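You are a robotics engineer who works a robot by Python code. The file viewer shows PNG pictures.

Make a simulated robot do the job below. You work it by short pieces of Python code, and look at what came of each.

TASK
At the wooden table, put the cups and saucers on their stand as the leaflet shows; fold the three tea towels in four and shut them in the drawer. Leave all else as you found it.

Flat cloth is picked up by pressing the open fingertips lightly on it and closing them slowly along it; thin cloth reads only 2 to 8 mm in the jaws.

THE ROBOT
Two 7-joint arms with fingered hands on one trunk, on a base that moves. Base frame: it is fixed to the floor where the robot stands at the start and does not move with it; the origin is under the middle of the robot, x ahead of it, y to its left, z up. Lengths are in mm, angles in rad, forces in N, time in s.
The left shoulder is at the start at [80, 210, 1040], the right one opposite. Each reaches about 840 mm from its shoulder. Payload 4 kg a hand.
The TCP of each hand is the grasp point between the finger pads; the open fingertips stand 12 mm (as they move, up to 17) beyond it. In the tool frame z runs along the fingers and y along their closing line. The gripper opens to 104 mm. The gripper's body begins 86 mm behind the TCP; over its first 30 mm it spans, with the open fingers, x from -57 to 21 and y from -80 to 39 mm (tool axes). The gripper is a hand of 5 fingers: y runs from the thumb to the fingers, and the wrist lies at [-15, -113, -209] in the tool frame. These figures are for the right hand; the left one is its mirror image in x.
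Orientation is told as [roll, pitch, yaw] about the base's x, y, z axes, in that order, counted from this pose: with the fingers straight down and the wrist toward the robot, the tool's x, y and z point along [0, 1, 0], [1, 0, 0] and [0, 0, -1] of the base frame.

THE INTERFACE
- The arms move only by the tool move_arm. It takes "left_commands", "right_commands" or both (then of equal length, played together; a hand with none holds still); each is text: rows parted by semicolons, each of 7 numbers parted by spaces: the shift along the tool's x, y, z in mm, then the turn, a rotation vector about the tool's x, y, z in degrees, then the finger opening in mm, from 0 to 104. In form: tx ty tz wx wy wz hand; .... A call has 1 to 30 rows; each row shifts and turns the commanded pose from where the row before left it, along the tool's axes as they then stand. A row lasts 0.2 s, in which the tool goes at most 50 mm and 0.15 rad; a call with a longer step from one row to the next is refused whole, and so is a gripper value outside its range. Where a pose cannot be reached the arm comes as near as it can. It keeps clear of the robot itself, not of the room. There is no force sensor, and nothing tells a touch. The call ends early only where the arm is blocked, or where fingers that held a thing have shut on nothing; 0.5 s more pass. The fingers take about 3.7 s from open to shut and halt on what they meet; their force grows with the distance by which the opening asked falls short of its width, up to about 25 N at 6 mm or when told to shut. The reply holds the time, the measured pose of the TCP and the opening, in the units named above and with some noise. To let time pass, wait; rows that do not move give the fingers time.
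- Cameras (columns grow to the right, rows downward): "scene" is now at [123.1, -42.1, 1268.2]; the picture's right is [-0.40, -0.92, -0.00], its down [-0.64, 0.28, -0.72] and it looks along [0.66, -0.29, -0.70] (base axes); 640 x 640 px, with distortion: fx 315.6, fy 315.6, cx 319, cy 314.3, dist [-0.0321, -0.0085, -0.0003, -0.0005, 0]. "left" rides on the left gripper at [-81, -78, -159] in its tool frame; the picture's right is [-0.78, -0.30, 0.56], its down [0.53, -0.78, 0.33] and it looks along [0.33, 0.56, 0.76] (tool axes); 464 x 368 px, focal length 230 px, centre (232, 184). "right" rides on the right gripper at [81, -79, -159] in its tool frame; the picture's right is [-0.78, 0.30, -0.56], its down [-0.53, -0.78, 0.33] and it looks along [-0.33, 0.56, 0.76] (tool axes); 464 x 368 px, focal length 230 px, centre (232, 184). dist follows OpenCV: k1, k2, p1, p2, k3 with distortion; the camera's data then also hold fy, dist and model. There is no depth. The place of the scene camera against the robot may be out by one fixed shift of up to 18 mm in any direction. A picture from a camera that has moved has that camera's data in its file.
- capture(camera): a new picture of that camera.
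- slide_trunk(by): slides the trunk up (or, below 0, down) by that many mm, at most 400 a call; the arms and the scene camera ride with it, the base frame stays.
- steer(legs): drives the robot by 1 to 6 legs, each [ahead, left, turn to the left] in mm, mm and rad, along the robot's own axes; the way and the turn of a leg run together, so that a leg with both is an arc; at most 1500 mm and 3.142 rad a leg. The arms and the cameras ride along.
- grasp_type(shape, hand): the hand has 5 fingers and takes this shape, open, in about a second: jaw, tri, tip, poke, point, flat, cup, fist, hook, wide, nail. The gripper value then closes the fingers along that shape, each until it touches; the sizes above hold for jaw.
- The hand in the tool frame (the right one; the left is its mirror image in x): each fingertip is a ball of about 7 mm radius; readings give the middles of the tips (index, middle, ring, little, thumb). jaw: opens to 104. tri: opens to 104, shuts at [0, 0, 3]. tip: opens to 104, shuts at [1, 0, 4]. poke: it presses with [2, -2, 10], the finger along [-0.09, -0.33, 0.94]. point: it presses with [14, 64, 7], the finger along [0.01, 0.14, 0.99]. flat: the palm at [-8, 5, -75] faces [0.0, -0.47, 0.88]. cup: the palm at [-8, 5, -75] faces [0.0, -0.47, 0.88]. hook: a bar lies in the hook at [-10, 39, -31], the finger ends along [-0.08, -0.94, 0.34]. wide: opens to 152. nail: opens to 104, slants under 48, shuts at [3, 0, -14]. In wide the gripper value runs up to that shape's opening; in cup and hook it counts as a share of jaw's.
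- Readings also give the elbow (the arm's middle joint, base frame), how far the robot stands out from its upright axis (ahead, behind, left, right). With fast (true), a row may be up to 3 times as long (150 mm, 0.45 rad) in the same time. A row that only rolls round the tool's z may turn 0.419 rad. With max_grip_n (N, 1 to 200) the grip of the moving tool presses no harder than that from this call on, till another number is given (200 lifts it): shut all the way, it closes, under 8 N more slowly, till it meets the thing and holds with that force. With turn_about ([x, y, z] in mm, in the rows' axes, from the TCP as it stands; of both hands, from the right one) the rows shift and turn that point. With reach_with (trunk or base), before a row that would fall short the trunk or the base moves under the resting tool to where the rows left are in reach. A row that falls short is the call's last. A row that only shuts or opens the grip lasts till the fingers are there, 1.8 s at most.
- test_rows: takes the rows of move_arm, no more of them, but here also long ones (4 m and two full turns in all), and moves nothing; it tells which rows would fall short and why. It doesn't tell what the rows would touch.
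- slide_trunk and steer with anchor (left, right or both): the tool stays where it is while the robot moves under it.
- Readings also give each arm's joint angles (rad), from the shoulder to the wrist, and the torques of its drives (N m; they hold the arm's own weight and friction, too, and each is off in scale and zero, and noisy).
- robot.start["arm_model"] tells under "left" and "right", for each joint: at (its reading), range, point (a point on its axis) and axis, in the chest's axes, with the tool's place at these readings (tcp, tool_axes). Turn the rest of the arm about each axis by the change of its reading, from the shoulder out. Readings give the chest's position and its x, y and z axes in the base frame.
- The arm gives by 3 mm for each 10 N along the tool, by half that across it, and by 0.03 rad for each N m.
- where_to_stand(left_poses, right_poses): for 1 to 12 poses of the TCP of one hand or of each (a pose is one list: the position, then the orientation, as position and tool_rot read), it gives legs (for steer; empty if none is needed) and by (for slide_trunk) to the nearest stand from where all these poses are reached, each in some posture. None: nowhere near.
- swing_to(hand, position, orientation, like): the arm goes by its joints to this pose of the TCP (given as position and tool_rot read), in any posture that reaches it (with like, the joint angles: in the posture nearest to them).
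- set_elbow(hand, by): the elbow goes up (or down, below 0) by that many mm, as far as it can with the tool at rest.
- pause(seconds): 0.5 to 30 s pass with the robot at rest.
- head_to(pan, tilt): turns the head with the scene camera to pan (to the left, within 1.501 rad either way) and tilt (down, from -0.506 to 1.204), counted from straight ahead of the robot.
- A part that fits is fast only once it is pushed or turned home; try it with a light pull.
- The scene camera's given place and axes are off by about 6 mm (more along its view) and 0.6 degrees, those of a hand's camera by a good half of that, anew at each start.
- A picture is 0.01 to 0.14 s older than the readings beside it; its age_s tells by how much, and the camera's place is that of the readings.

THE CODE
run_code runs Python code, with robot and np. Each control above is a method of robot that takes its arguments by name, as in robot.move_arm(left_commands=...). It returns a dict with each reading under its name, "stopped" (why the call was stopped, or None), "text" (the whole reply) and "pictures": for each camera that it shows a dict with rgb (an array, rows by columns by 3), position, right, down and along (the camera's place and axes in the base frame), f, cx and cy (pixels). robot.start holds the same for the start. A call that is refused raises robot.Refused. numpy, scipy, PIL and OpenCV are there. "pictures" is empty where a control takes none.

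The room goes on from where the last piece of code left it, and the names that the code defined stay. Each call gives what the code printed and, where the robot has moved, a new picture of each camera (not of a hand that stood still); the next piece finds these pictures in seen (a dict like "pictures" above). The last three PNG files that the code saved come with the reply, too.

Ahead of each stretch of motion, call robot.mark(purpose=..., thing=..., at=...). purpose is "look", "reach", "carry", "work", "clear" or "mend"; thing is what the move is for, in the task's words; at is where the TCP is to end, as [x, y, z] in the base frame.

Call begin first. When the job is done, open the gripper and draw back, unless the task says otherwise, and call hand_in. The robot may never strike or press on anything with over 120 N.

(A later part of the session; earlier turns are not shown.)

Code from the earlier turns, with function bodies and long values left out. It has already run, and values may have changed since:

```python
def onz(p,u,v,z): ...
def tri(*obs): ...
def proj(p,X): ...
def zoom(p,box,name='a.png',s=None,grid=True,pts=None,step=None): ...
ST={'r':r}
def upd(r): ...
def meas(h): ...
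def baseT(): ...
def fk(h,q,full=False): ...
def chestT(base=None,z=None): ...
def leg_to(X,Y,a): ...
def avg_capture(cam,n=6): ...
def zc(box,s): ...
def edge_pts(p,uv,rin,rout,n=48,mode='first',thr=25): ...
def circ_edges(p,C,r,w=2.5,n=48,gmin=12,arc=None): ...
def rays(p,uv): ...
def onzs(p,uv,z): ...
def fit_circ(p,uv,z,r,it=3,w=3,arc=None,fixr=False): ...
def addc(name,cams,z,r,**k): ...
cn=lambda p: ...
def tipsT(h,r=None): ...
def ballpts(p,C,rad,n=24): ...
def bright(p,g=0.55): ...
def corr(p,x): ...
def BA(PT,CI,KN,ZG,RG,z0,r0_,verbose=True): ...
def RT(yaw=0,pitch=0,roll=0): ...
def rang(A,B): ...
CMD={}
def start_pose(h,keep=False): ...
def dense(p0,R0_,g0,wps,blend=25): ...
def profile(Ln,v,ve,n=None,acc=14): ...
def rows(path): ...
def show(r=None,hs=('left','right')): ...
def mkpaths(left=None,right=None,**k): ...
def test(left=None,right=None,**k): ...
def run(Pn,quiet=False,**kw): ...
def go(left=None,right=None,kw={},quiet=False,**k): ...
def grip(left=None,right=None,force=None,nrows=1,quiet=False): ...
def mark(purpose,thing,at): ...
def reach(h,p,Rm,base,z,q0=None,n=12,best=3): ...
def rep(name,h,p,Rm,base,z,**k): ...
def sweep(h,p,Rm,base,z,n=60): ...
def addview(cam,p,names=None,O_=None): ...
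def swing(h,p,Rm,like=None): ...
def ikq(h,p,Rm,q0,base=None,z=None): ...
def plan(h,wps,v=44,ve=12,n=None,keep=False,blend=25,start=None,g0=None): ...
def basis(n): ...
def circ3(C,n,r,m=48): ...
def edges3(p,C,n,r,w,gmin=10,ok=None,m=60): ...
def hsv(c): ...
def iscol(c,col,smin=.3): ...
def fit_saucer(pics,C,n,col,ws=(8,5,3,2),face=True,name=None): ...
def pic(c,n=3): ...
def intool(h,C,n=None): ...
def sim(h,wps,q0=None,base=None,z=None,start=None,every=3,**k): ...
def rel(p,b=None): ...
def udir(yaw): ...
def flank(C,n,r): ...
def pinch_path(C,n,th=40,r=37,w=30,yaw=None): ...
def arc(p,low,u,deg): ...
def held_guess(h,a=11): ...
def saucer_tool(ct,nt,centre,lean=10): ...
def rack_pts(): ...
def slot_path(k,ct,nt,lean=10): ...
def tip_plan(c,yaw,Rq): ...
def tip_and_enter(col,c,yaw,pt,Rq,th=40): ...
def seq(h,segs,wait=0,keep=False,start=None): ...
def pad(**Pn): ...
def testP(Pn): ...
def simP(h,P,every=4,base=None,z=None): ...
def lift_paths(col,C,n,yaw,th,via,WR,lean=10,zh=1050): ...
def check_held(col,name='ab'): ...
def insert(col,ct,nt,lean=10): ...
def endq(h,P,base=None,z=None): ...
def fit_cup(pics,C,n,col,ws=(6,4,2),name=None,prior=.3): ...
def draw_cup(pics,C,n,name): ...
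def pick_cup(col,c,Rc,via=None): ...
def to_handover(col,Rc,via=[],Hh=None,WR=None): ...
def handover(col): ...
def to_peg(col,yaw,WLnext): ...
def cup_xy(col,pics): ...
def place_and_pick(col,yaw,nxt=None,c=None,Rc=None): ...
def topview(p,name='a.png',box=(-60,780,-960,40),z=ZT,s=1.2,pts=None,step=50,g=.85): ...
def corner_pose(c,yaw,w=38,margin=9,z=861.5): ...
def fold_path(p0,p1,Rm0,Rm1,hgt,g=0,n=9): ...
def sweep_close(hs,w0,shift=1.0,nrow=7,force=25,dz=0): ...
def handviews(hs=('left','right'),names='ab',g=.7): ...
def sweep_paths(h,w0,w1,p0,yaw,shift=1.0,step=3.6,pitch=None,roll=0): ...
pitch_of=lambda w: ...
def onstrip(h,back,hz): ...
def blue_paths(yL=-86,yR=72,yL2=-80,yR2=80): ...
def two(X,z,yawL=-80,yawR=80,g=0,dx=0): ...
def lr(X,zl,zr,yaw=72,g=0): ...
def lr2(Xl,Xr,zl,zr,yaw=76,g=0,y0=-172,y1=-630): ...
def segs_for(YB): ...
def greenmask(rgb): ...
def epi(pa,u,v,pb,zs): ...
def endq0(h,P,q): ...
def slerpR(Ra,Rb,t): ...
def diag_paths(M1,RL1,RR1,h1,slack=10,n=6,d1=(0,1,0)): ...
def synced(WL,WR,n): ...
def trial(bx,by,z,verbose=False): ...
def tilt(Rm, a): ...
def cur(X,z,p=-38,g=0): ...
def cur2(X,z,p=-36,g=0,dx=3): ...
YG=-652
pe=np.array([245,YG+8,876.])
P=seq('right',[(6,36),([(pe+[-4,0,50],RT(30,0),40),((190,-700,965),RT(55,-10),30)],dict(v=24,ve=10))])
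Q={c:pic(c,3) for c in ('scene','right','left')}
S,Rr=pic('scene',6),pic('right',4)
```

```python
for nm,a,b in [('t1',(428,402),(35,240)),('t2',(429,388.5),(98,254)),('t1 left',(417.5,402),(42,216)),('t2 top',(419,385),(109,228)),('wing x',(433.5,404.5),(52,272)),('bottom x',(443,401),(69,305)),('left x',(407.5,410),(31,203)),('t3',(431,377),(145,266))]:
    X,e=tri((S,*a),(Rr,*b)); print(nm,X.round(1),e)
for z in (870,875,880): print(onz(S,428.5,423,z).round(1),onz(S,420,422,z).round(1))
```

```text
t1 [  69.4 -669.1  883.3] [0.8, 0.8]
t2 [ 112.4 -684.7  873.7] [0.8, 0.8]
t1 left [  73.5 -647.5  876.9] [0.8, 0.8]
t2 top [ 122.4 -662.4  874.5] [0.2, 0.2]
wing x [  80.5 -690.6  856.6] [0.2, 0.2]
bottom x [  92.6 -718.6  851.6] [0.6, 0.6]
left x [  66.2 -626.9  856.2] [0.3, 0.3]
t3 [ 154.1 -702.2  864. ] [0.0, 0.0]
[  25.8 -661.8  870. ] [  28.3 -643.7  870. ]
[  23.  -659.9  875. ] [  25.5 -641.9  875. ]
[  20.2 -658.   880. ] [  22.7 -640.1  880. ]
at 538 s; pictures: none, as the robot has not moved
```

```python
RF=RT(73,-40); gF=np.array([55,-659.5,880.5]); zF=RF[:,2]
P=seq('right',[([(gF-zF*60+[0,-6,0],RF,30),(gF,RF,30)],dict(v=30,ve=6))]); print(endq('right',P))
mark('mend','green tea towel',gF)
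if testP({'right':P}):
    run({'right':P}); print(tipsT('right').round(1)); handviews(('right',),'a')
    grip(right=0,force=12,nrows=2); handviews(('right',),'b')
```

```text
([0.58, 0.6, -0.03, 0.75, 1.31, -1.76, -1.84], np.float64(0.16), np.float64(0.1), np.float64(0.07), 1012)
11 rows: every row is in reach
t 540.4 stopped: None base [-458.573, -430.777, 0.005] chest z 1269.8
  right [  54.5 -659.9  880.7] rpy [ -0.2 -40.1  73.1] w 28.8 jaw elbow [-250. -718. 1009.] q [0.57, 0.59, -0.02, 0.78, 1.3, -1.77, -1.83] err [-0.5 -0.4  0.2] 0.2
[[  54.1 -639.3  891.6]
 [  70.5 -645.   891.1]
 [  86.1 -651.5  895.5]
 [  98.1 -662.2  905.1]
 [  50.6 -674.3  863.7]]
t 542.5 stopped: None base [-458.573, -430.777, 0.007] chest z 1269.8
  right [  54.7 -659.5  880.2] rpy [ -0.2 -40.1  73. ] w 0.0 jaw elbow [-250. -718. 1009.] q [0.57, 0.58, -0.02, 0.78, 1.3, -1.77, -1.83] err [-0.3 -0.  -0.3] 0.3
   tips [[5.3, 1.9, 4.0], [-11.3, 2.4, 4.9], [-28.2, -0.3, 0.1], [-43.1, 2.1, -12.6], [0.4, -6.1, 3.9]]
at 543 s; pictures: scene, right, a.png, b.png
```

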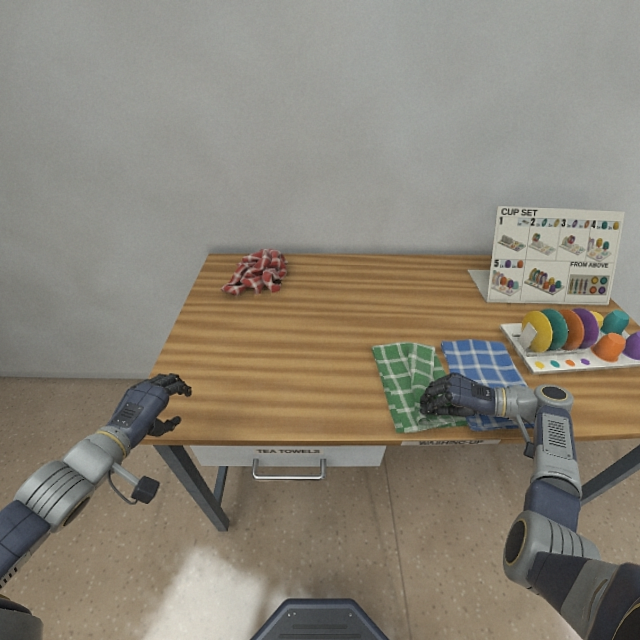

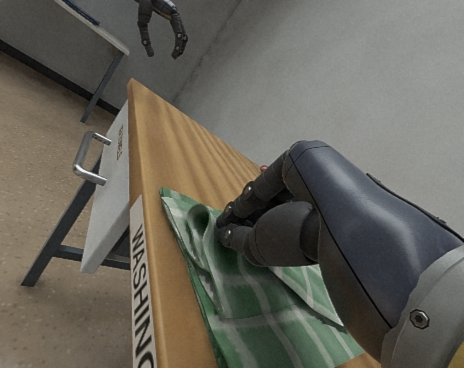

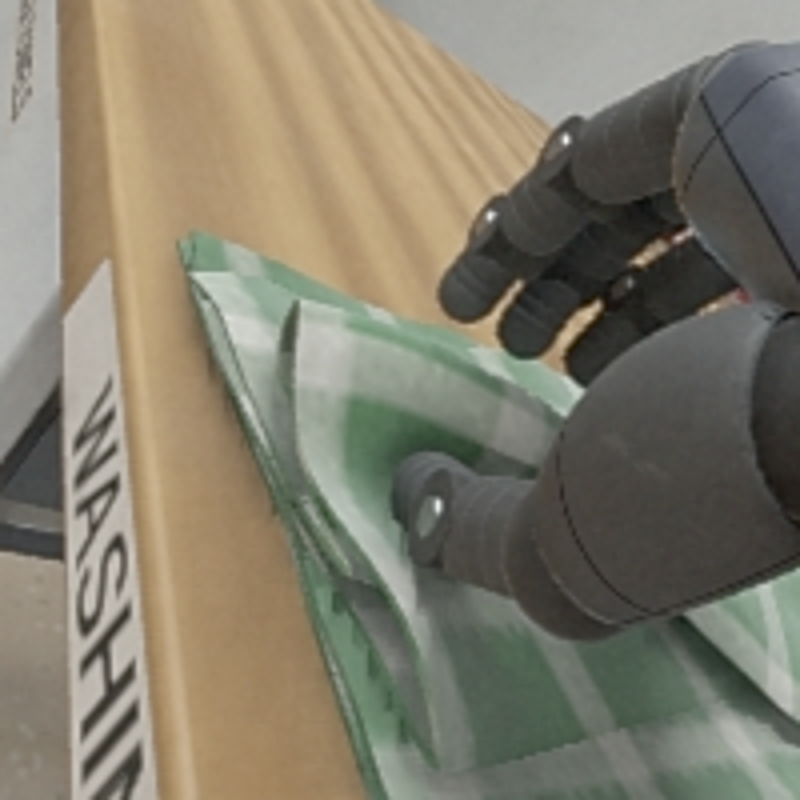

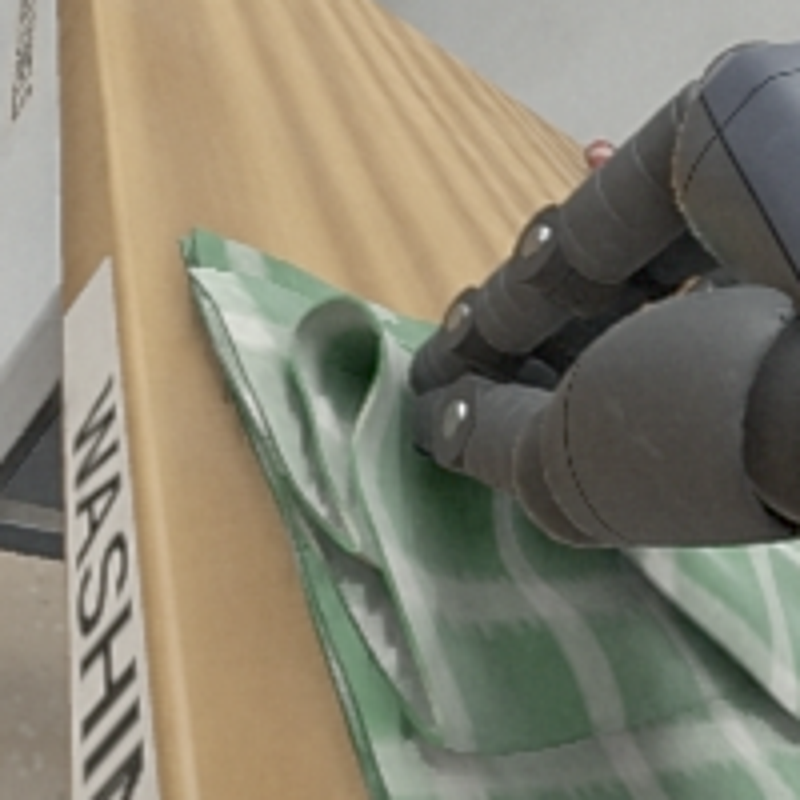

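```python
RF=RT(76,-6)
mark('mend','green tea towel',(55,-652,905))
go(right=[((52,-654,895),RT(74,-28),44),((52,-650,912),RF,44)],v=20,ve=8)
S,Rr=pic('scene',4),pic('right',3)
zoom(bright(S,.7),(365,360,480,445),'a.png',s=9,step=5)
zoom(bright(Rr,.7),(110,160,290,340),'b.png',s=5,step=10)
```

```text
t 545.2 stopped: None base [-458.573, -430.777, 0.007] chest z 1269.8
  right [  52.5 -649.3  912.7] rpy [-0.1 -6.  76.4] w 44.8 jaw elbow [-243. -713. 1011.] q [0.48, 0.6, -0.22, 1.25, 0.9, -1.78, -1.4] err [0.5 0.7 0.7] 0.4
at 545 s; pictures: scene, right, a.png, b.png
```

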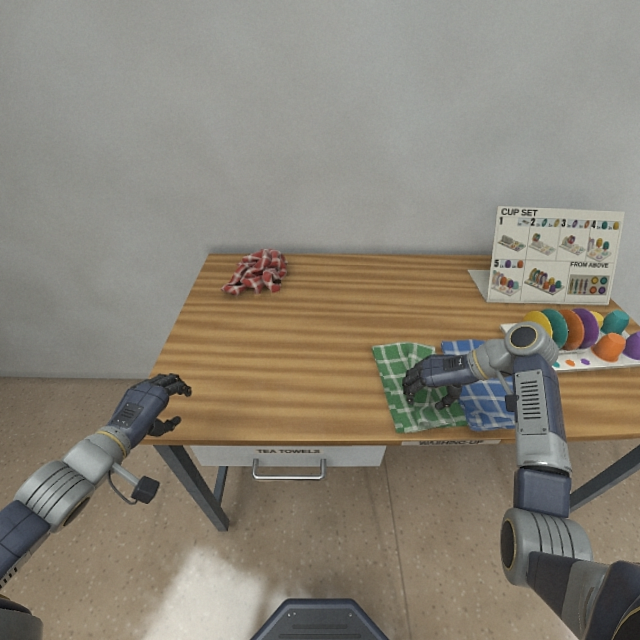

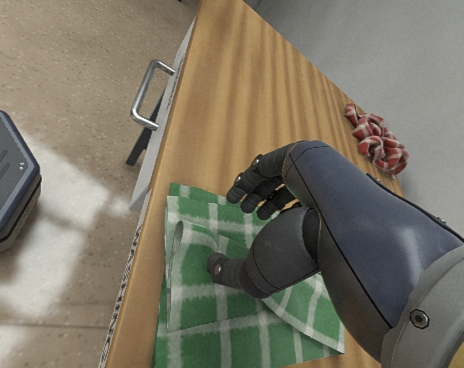

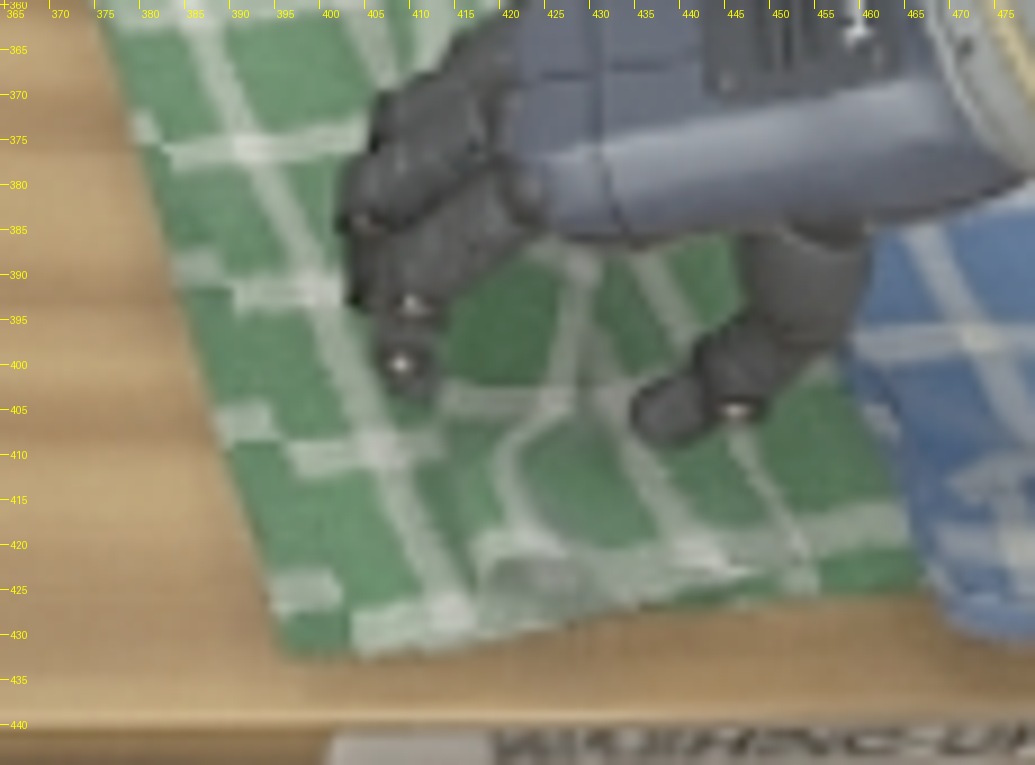

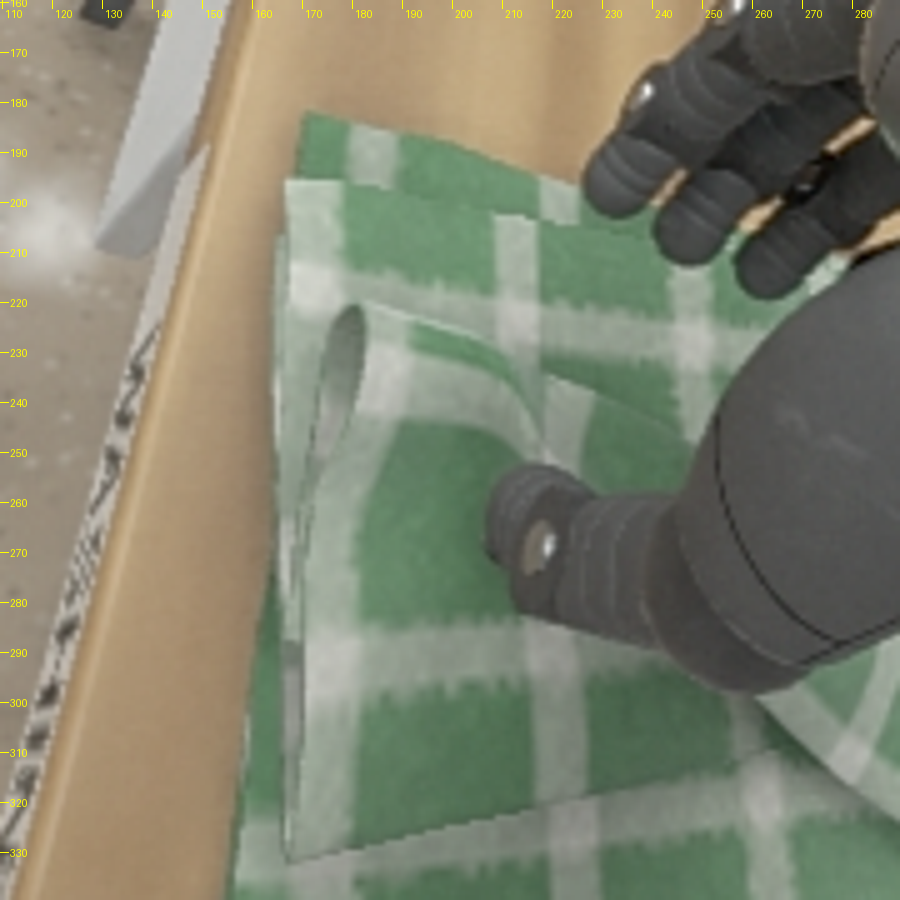

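```python
for nm,a,b in [('x',(423,419),(186,236)),('left',(417.5,421),(181,220.5)),('fold',(447.5,422.5),(167,332))]:
    X,e=tri((S,*a),(Rr,*b)); print(nm,X.round(1),e)
X,e=tri((S,423,419),(Rr,186,236))
RF=RT(82,2); gF=np.array([41,X[1]+1,871.5]); print(gF)
P=seq('right',[([(gF+[0,0,22],RF,44),(gF,RF,44)],dict(v=14,ve=6))]); print(endq('right',P))
mark('mend','green tea towel',gF)
if testP({'right':P}):
    run({'right':P}); print(tipsT('right').round(1)); handviews(('right',),'a')
```

```text
x [  33.7 -651.6  871. ] [0.8, 0.8]
left [  27.5 -638.3  871.4] [2.0, 2.0]
fold [  51.2 -725.7  822.9] [1.5, 1.5]
[  41.  -650.6  871.5]
([0.47, 0.59, -0.3, 1.19, 0.79, -1.74, -1.49], np.float64(0.22), np.float64(0.2), np.float64(0.02), 1010)
7 rows: every row is in reach
t 546.9 stopped: None base [-458.573, -430.777, 0.007] chest z 1269.8
  right [  40.5 -650.7  871.3] rpy [ 0.1  1.7 81.9] w 44.8 jaw elbow [-247. -710. 1008.] q [0.47, 0.58, -0.3, 1.21, 0.79, -1.75, -1.49] err [-0.5 -0.1 -0.2] 0.3
[[  38.  -621.2  866.4]
 [  55.6 -623.9  867. ]
 [  71.6 -624.7  870.1]
 [  86.5 -624.2  882.2]
 [  36.4 -680.9  869.1]]
at 547 s; pictures: scene, right, a.png
```

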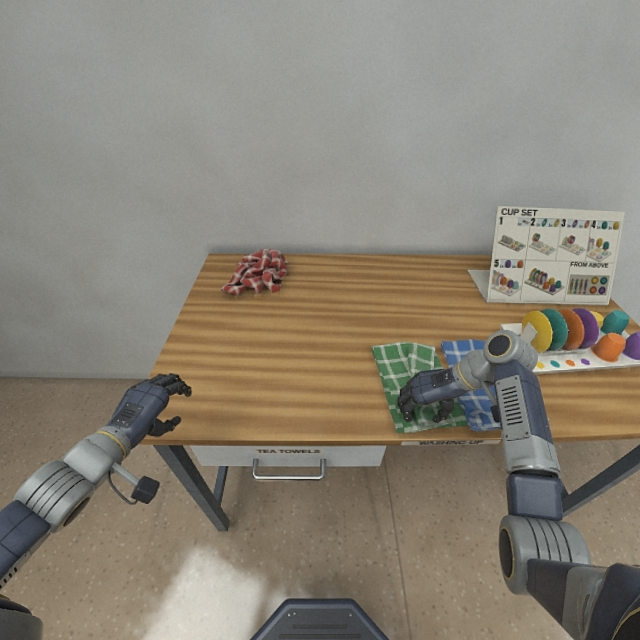

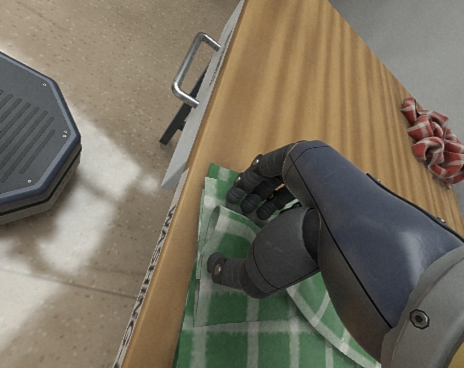

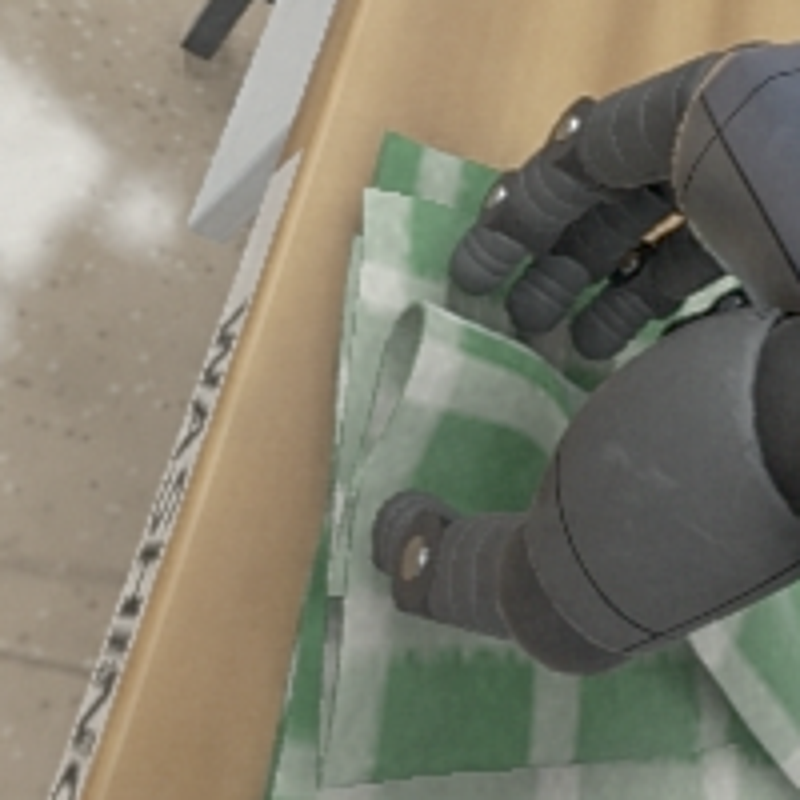

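```python
gF=np.array([43,-650,868.0]); RF=RT(82,0)
P=[(*CMD['right'],None),(gF,RF,44),(gF,RF,44)]+[(gF-udir(82)*0.55*(44-w)/2,RF,w) for w in np.linspace(44,0,11)[1:]]; P+=[P[-1]]*2
run({'right':P},max_grip_n=12); print(tipsT('right').round(1)); handviews(('right',),'a')
p=CMD['right'][0]
go(right=[(p+[0,-16,30],RF,0)],v=10,ve=6); handviews(('right',),'b')
```

```text
t 550.2 stopped: None base [-458.573, -430.777, 0.007] chest z 1269.8
  right [  41.6 -661.7  867.6] rpy [ 0.   0.  81.9] w 11.6 jaw elbow [-248. -713. 1009.] q [0.49, 0.58, -0.28, 1.17, 0.81, -1.75, -1.54] err [ 0.3  0.3 -0.4] 0.1
[[  36.9 -650.1  864.7]
 [  53.8 -653.3  865.9]
 [  68.9 -657.1  867.7]
 [  84.9 -656.7  879.5]
 [  39.4 -664.5  867.1]]
t 551.4 stopped: None base [-458.573, -430.777, 0.007] chest z 1269.9
  right [  41.1 -678.9  898.2] rpy [ 0.   0.  81.9] w 7.0 jaw elbow [-241. -726. 1017.] q [0.54, 0.63, -0.3, 1.21, 0.85, -1.83, -1.51] err [-0.3 -1.   0.2] 0.1
at 552 s; pictures: scene, right, a.png, b.png
```

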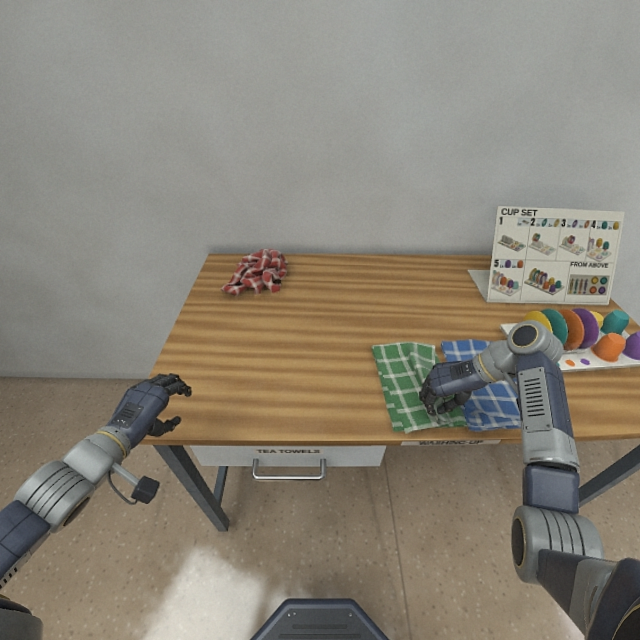

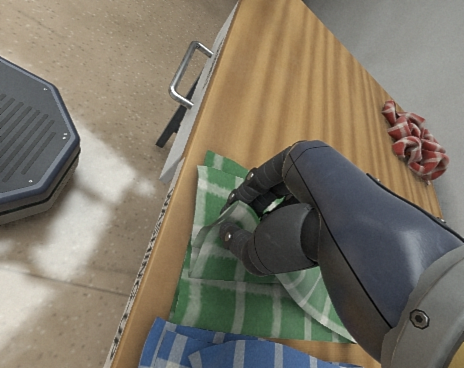

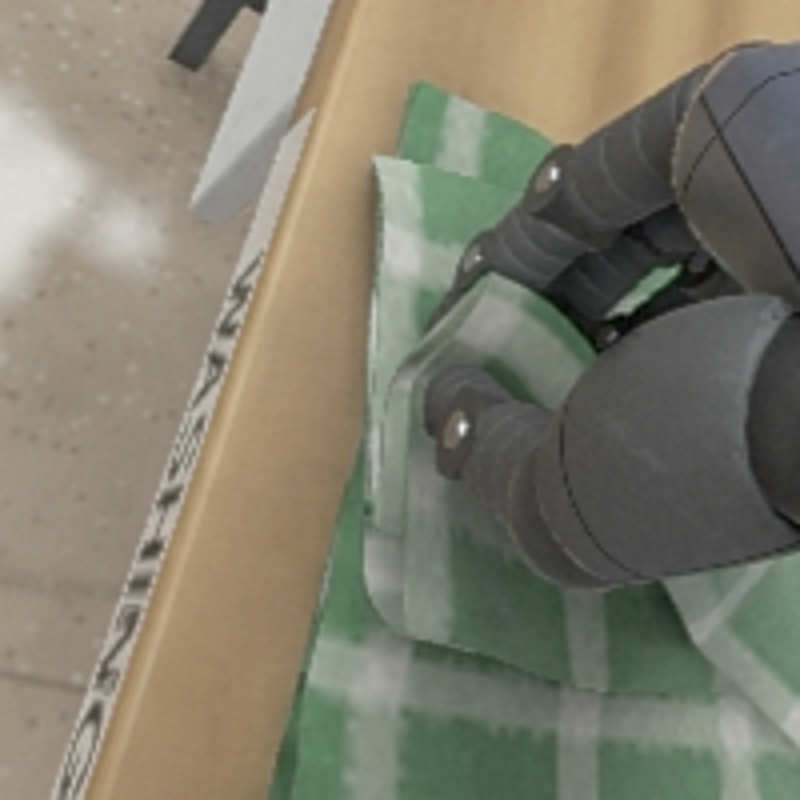

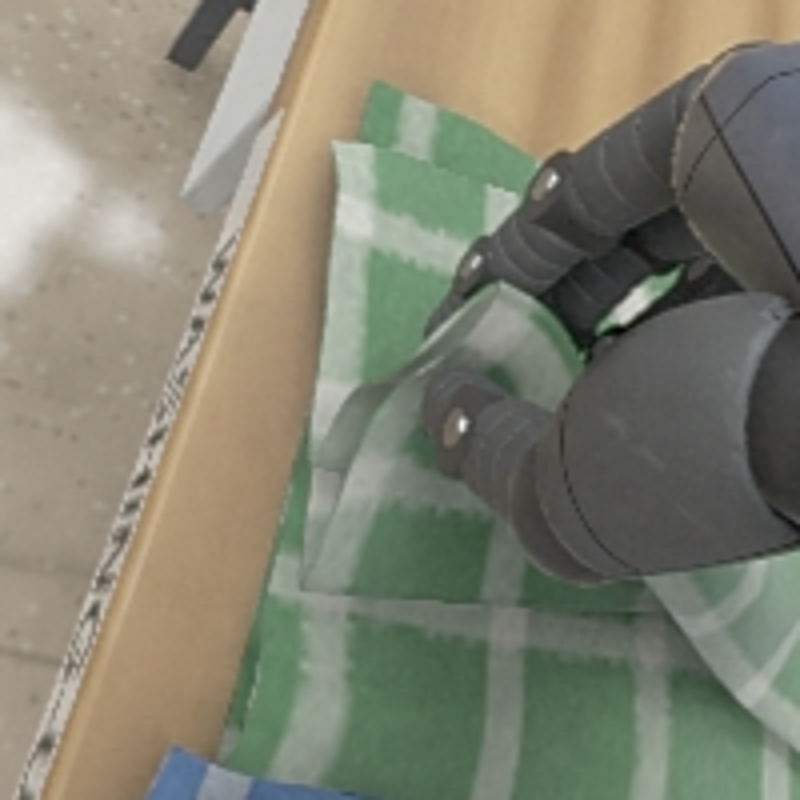

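```python
Pn=mkpaths(right=[((46,-703,908),RT(80,0),0),((52,-728,900),RT(80,-4),0),((56,-748,880),RT(80,-12),0)],v=10,ve=6,blend=12); print(endq('right',Pn['right']))
mark('mend','green tea towel',(56,-748,880))
if testP(Pn): run(Pn)
Q={c:pic(c,2) for c in ('scene','right')}
zoom(bright(Q['scene'],.7),(365,330,490,445),'a.png',s=8,step=10)
zoom(bright(Q['right'],.7),(120,90,330,330),'b.png',s=4,step=10)
```

```text
([0.65, 0.79, -0.2, 0.77, 0.97, -1.8, -1.8], np.float64(0.17), np.float64(0.2), np.float64(0.05), 1022)
11 rows: every row is in reach
t 554.0 stopped: None base [-458.573, -430.777, 0.007] chest z 1269.9
  right [  56.3 -747.9  879.8] rpy [  0.3 -12.1  80. ] w 7.0 jaw elbow [-221. -760. 1043.] q [0.65, 0.78, -0.2, 0.79, 0.97, -1.82, -1.79] err [ 0.3  0.1 -0.2] 0.3
at 554 s; pictures: scene, right, a.png, b.png
```

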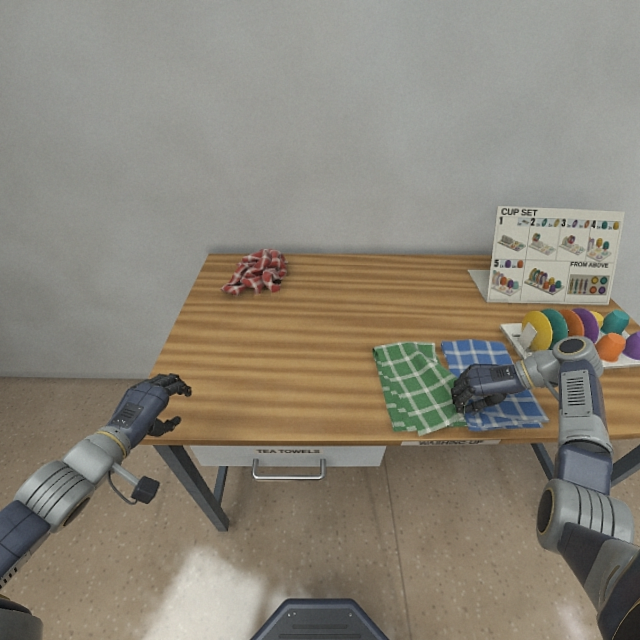

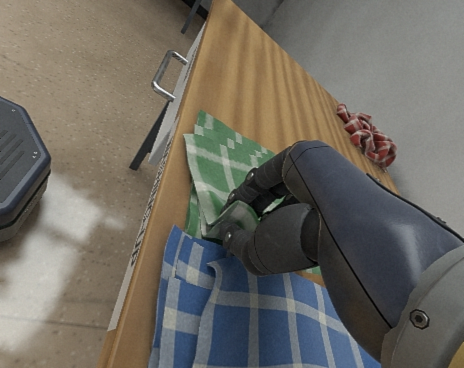

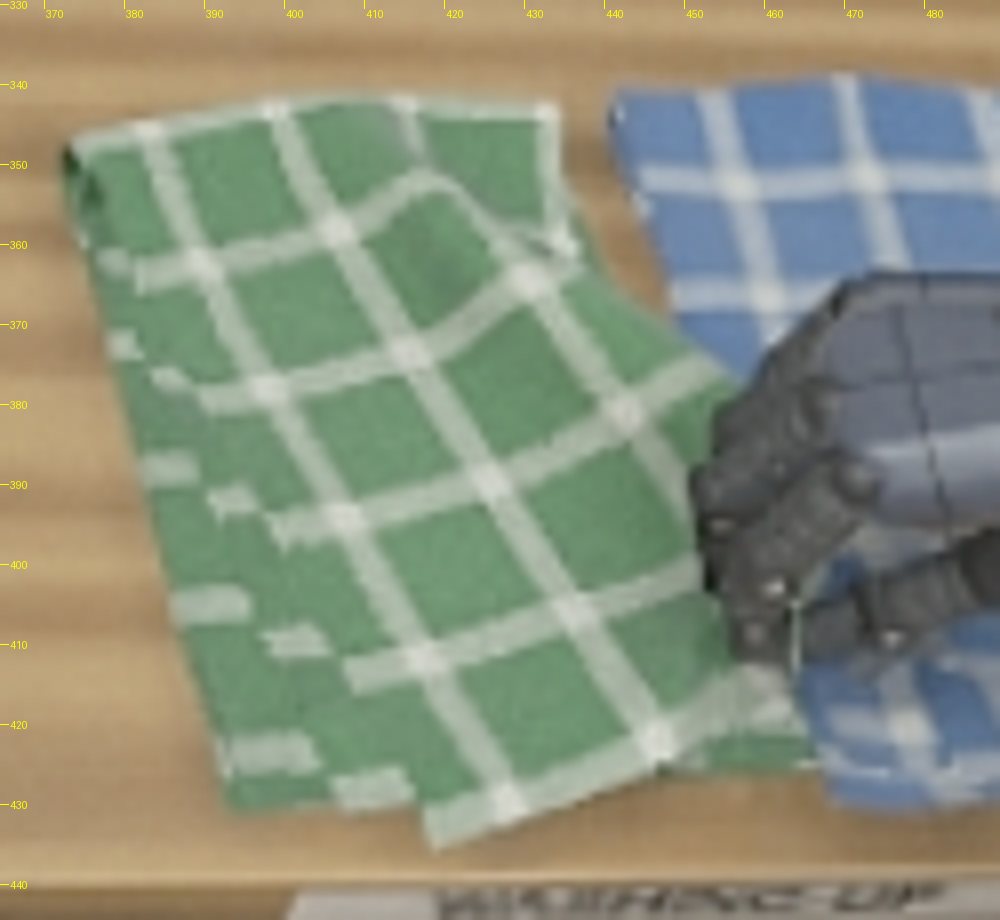

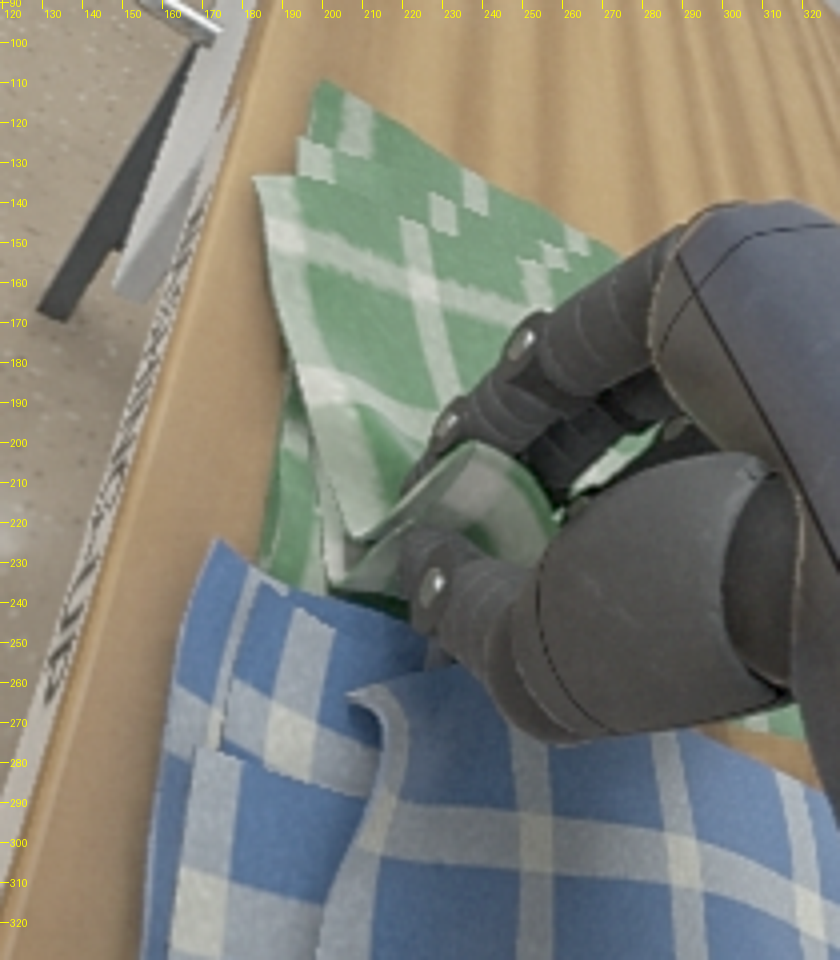

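```python
mark('clear','green tea towel',(60,-700,1000))
p=CMD['right'][0]
P=seq('right',[(5,32),([(p+[0,-6,40],RT(78,-12),32),((70,-690,1000),RT(40,-20),40)],dict(v=26,ve=10))]); print(endq('right',P))
if testP({'right':P}): run({'right':P})
Q={c:pic(c,3) for c in ('scene','right')}
topview(Q['scene'],'b.png',box=(-60,340,-1000,-500),z=858,s=2);
```

```text
([0.55, 0.46, -0.05, 1.62, 0.91, -1.56, -0.94], np.float64(0.15), np.float64(0.1), np.float64(0.09), 993)
17 rows: every row is in reach
t 558.6 stopped: None base [-458.573, -430.777, 0.007] chest z 1269.9
  right [  69.2 -689.2 1000. ] rpy [  0.1 -20.   39.9] w 39.6 jaw elbow [-280. -697.  991.] q [0.54, 0.45, -0.04, 1.64, 0.92, -1.57, -0.94] err [-0.8  0.8  0. ] 0.1
at 559 s; pictures: scene, right, b.png
```

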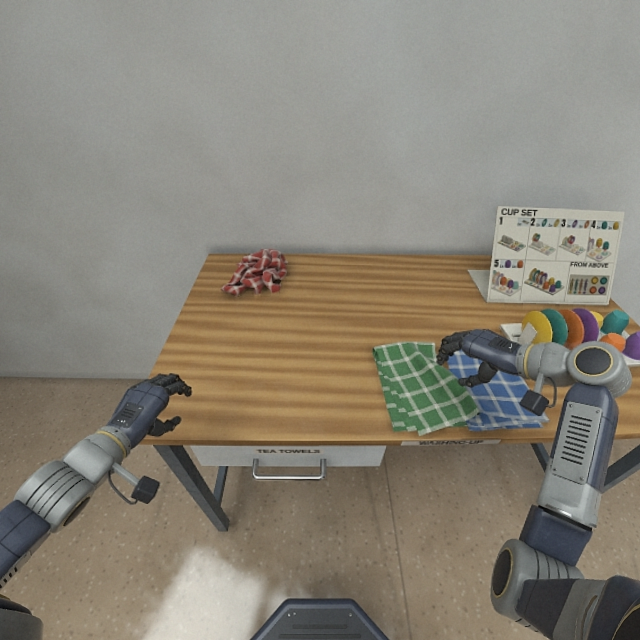

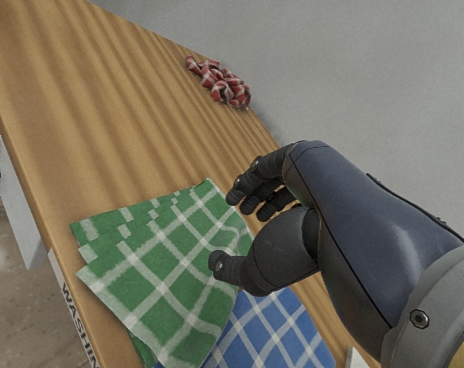

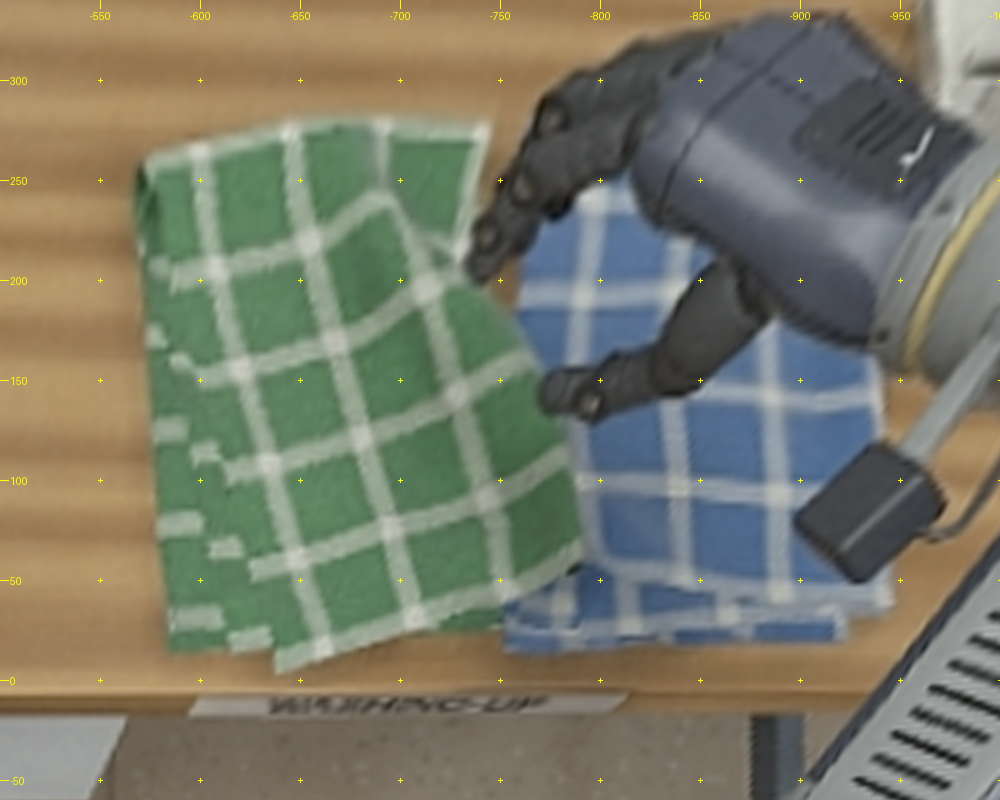

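```python
mark('reach','red tea towel',(520,-250,880))
r=upd(robot.steer(legs=[leg_to(-198,-385,0)])); CMD.clear(); show(r)
o=reach('left',(430,-130,1010),RT(-20,-18),baseT(),1270,q0=np.array([.5,1.1,-1.1,1.3,1.2,-1.2,-.3]),n=1,best=1); print(o)
q0=np.array(ST['r']['left_joint angles']); c,Rc=chestT(); print([(c+Rc@fk('left',q0+(o[0][1]-q0)*t)[0]).round().tolist() for t in (.2,.4,.6,.8)])
Q={c:pic(c,6) for c in ('scene','left','right')}
zoom(bright(Q['scene'],.7),(215,280,335,375),'a.png',s=9,step=5)
```

```text
t 561.2 stopped: None base [-189.363, -386.849, -0.008] chest z 1269.9
  left [ 275.1 -111.7  959.3] rpy [  0.2 -35.1 -15.9] w 38.0 jaw elbow [-203.   68. 1119.] q [-1.27, -1.01, 1.02, 1.94, 0.36, -0.1, 0.48] err  
  right [ 329.4 -650.8 1000.1] rpy [  0.  -20.   39.6] w 39.6 jaw elbow [ -20. -656.  992.] q [0.54, 0.45, -0.04, 1.64, 0.92, -1.57, -0.94] err  
[(np.float64(0.892089213218969), array([ 1. ,  0.9, -1.1,  1.5,  0.9, -0.9, -0.2]), array([   1.8,   16.1, 1066.4]))]
[[217.0, -196.0, 845.0], [267.0, -325.0, 875.0], [362.0, -366.0, 977.0], [427.0, -303.0, 1037.0]]
at 561 s; pictures: scene, right, left, a.png
```

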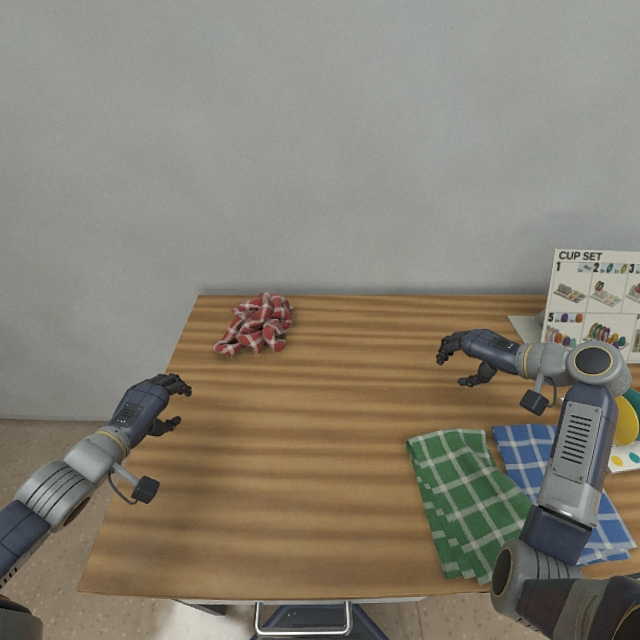

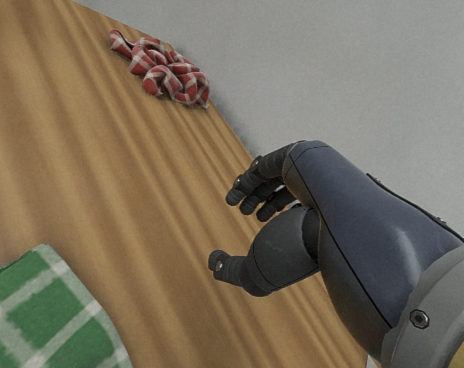

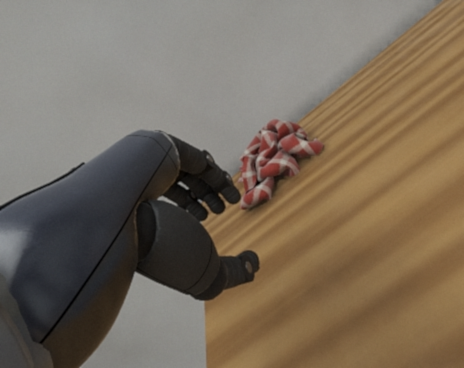

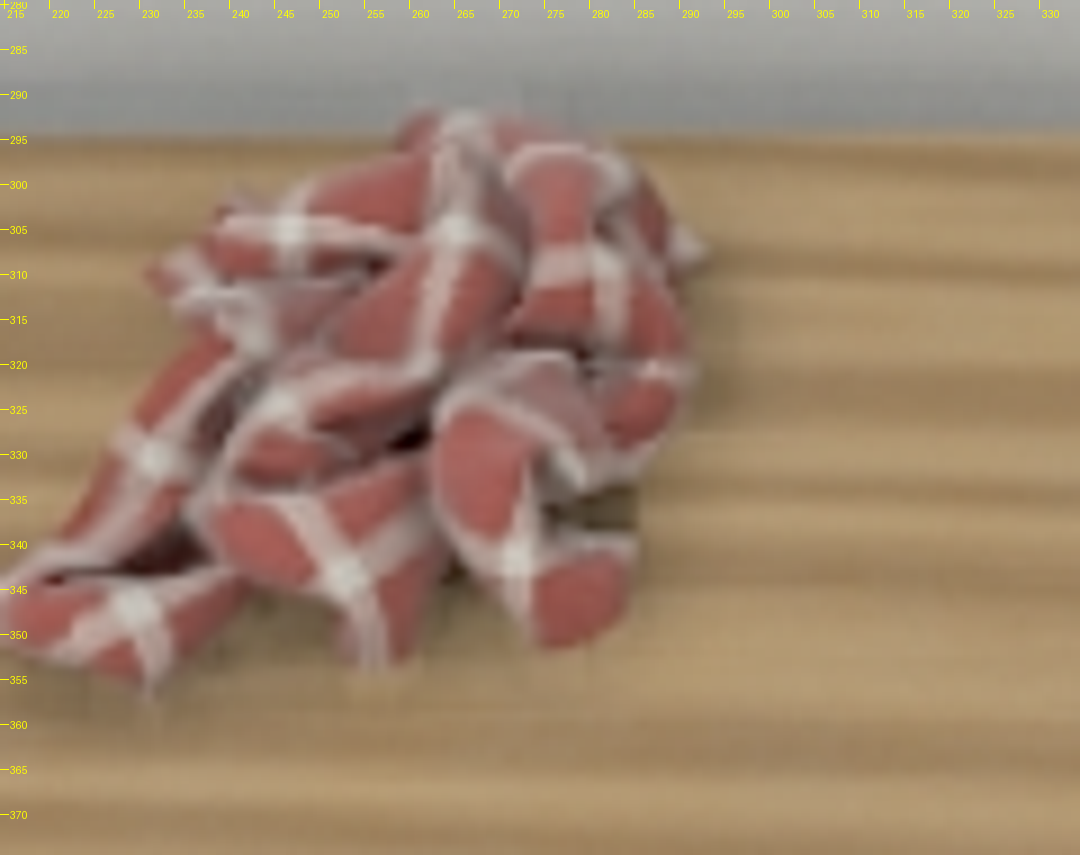

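```python
zoom(bright(Q['right'],.7),(100,20,220,120),'a.png',s=9,step=5)
zoom(bright(Q['left'],.7),(230,110,335,215),'b.png',s=9,step=5)
```

```text
at 561 s; pictures: a.png, b.png
```

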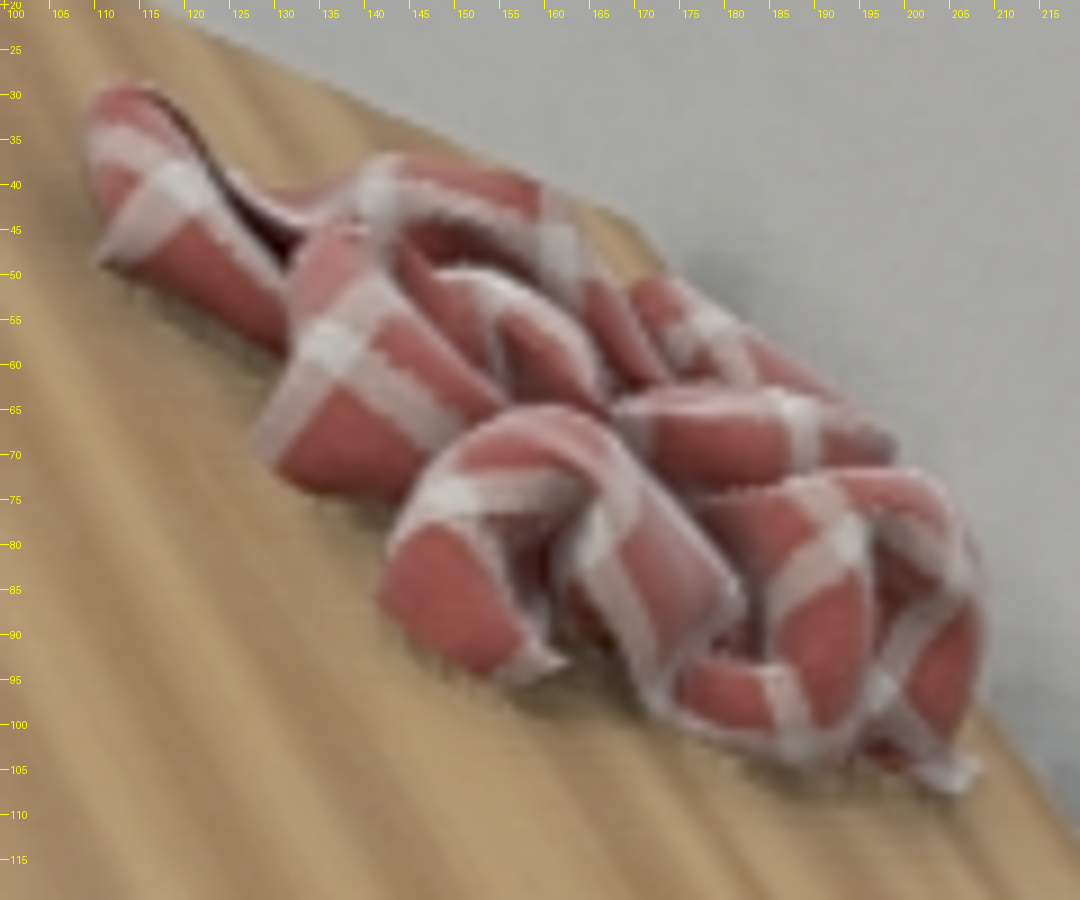

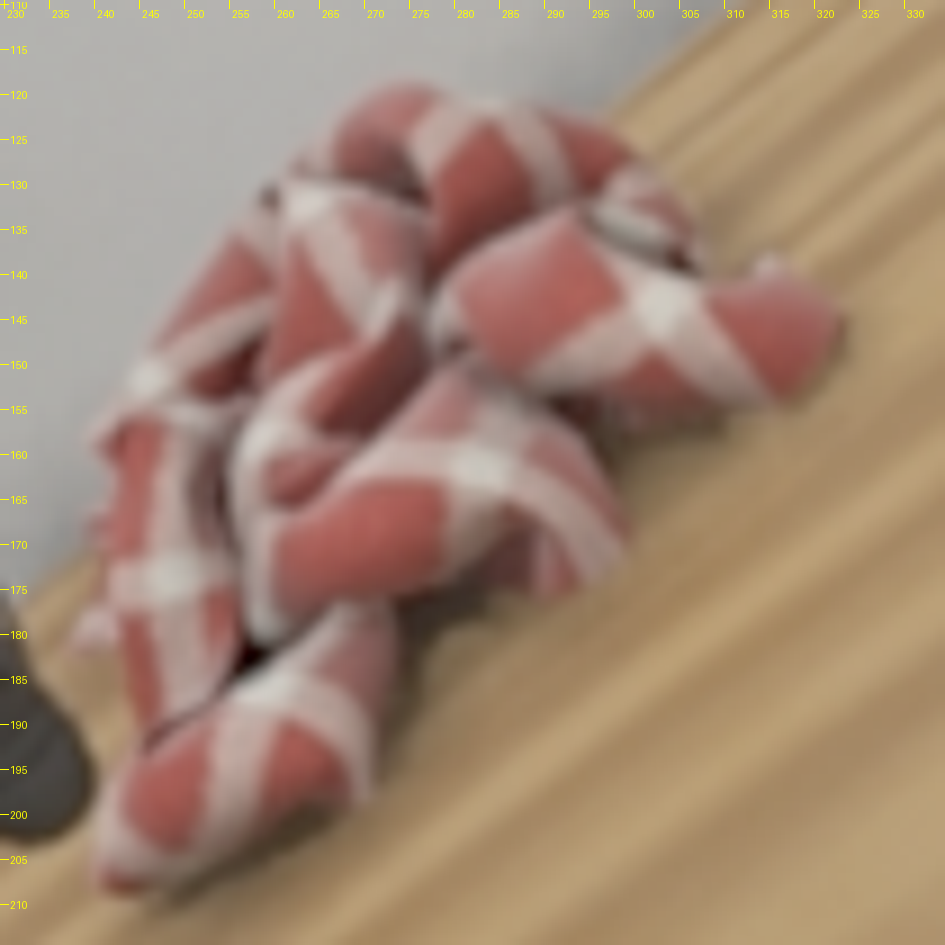

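```python
S,L,Rr=Q['scene'],Q['left'],Q['right']
for nm,obs in [('tip',[(S,285,339.5),(Rr,162,93),(L,315.5,138)]),('cross',[(S,271.7,342),(Rr,149.5,74.5),(L,303,144)]),('low',[(S,274,351),(Rr,141.5,85),(L,315,154)]),('low2',[(S,283,347),(Rr,153,95),(L,323,146)]),('top',[(S,273,331),(Rr,163,72),(L,294,134)]),('cross2',[(S,278,332),(Rr,165,80)]),('low2b',[(S,283,347),(L,323,146)])]:
    X,e=tri(*obs); print(nm,X.round(1),e)
```

```text
tip [ 543.9 -292.1  864.8] [0.6, 0.9, 0.4]
cross [ 519.8 -259.3  880.8] [1.0, 1.1, 0.4]
low [ 510.6 -264.   854.3] [0.5, 0.7, 0.3]
low2 [ 527.6 -288.2  851. ] [1.0, 2.2, 2.5]
top [ 544.2 -262.7  898.4] [1.2, 1.0, 0.3]
cross2 [ 549.6 -274.4  888.1] [0.3, 0.3]
low2b [ 527.  -288.2  850. ] [1.6, 1.6]
at 561 s; pictures: none, as the robot has not moved
```

```python
RA=RT(34,-10); gA=np.array([531,-280,867.5])
mark('reach','red tea towel',gA)
r=upd(robot.steer(legs=[leg_to(-190,-280,0)])); CMD.clear(); show(r)
P=seq('right',[([((470,-370,985),RT(36,-16),26),(gA+[-6,-8,52],RA,26)],dict(v=34,ve=8))]); print(endq('right',P+plan('right',[(gA,RA,26)],start=P[-1][:2])[1:]))
if testP({'right':P}): run({'right':P})
Q={c:pic(c,3) for c in ('scene','left','right')}
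tp=gA+np.array(ST['r']['right_fingertips'])@RA.T; print(tp.round(1))
zoom(bright(Q['right'],.65),(100,140,300,340),'a.png',s=5,pts=proj(Q['right'],tp))
zoom(bright(Q['left'],.65),(250,80,400,230),'b.png',s=6,pts=proj(Q['left'],tp))
```

```text
t 563.0 stopped: None base [-195.478, -279.883, 0.002] chest z 1269.9
  left [272.1   1.1 959. ] rpy [  0.2 -35.1 -15.4] w 38.0 jaw elbow [-208.  175. 1120.] q [-1.27, -1.01, 1.02, 1.94, 0.36, -0.1, 0.49] err  
  right [ 331.4 -537.7 1000. ] rpy [  0.  -20.   40.1] w 39.6 jaw elbow [ -17. -546.  992.] q [0.54, 0.45, -0.04, 1.64, 0.92, -1.57, -0.94] err  
([-0.17, 1.04, -0.2, 0.31, 0.64, -0.61, -0.64], np.float64(0.27), np.float64(0.1), np.float64(0.15), 994)
13 rows: every row is in reach
t 566.5 stopped: None base [-195.548, -280.005, 0.002] chest z 1269.9
  right [ 525.1 -287.8  919.4] rpy [-0.1 -9.9 34.1] w 25.2 jaw elbow [ 119. -464. 1083.] q [-0.12, 0.96, -0.23, 0.64, 0.53, -0.82, -0.47] err [ 0.1  0.2 -0.1] 0.2
[[ 544.  -262.9  866.7]
 [ 553.7 -277.4  867.1]
 [ 563.5 -290.8  870.9]
 [ 571.1 -303.7  883. ]
 [ 514.1 -290.8  860.9]]
at 567 s; pictures: scene, right, left, a.png, b.png
```

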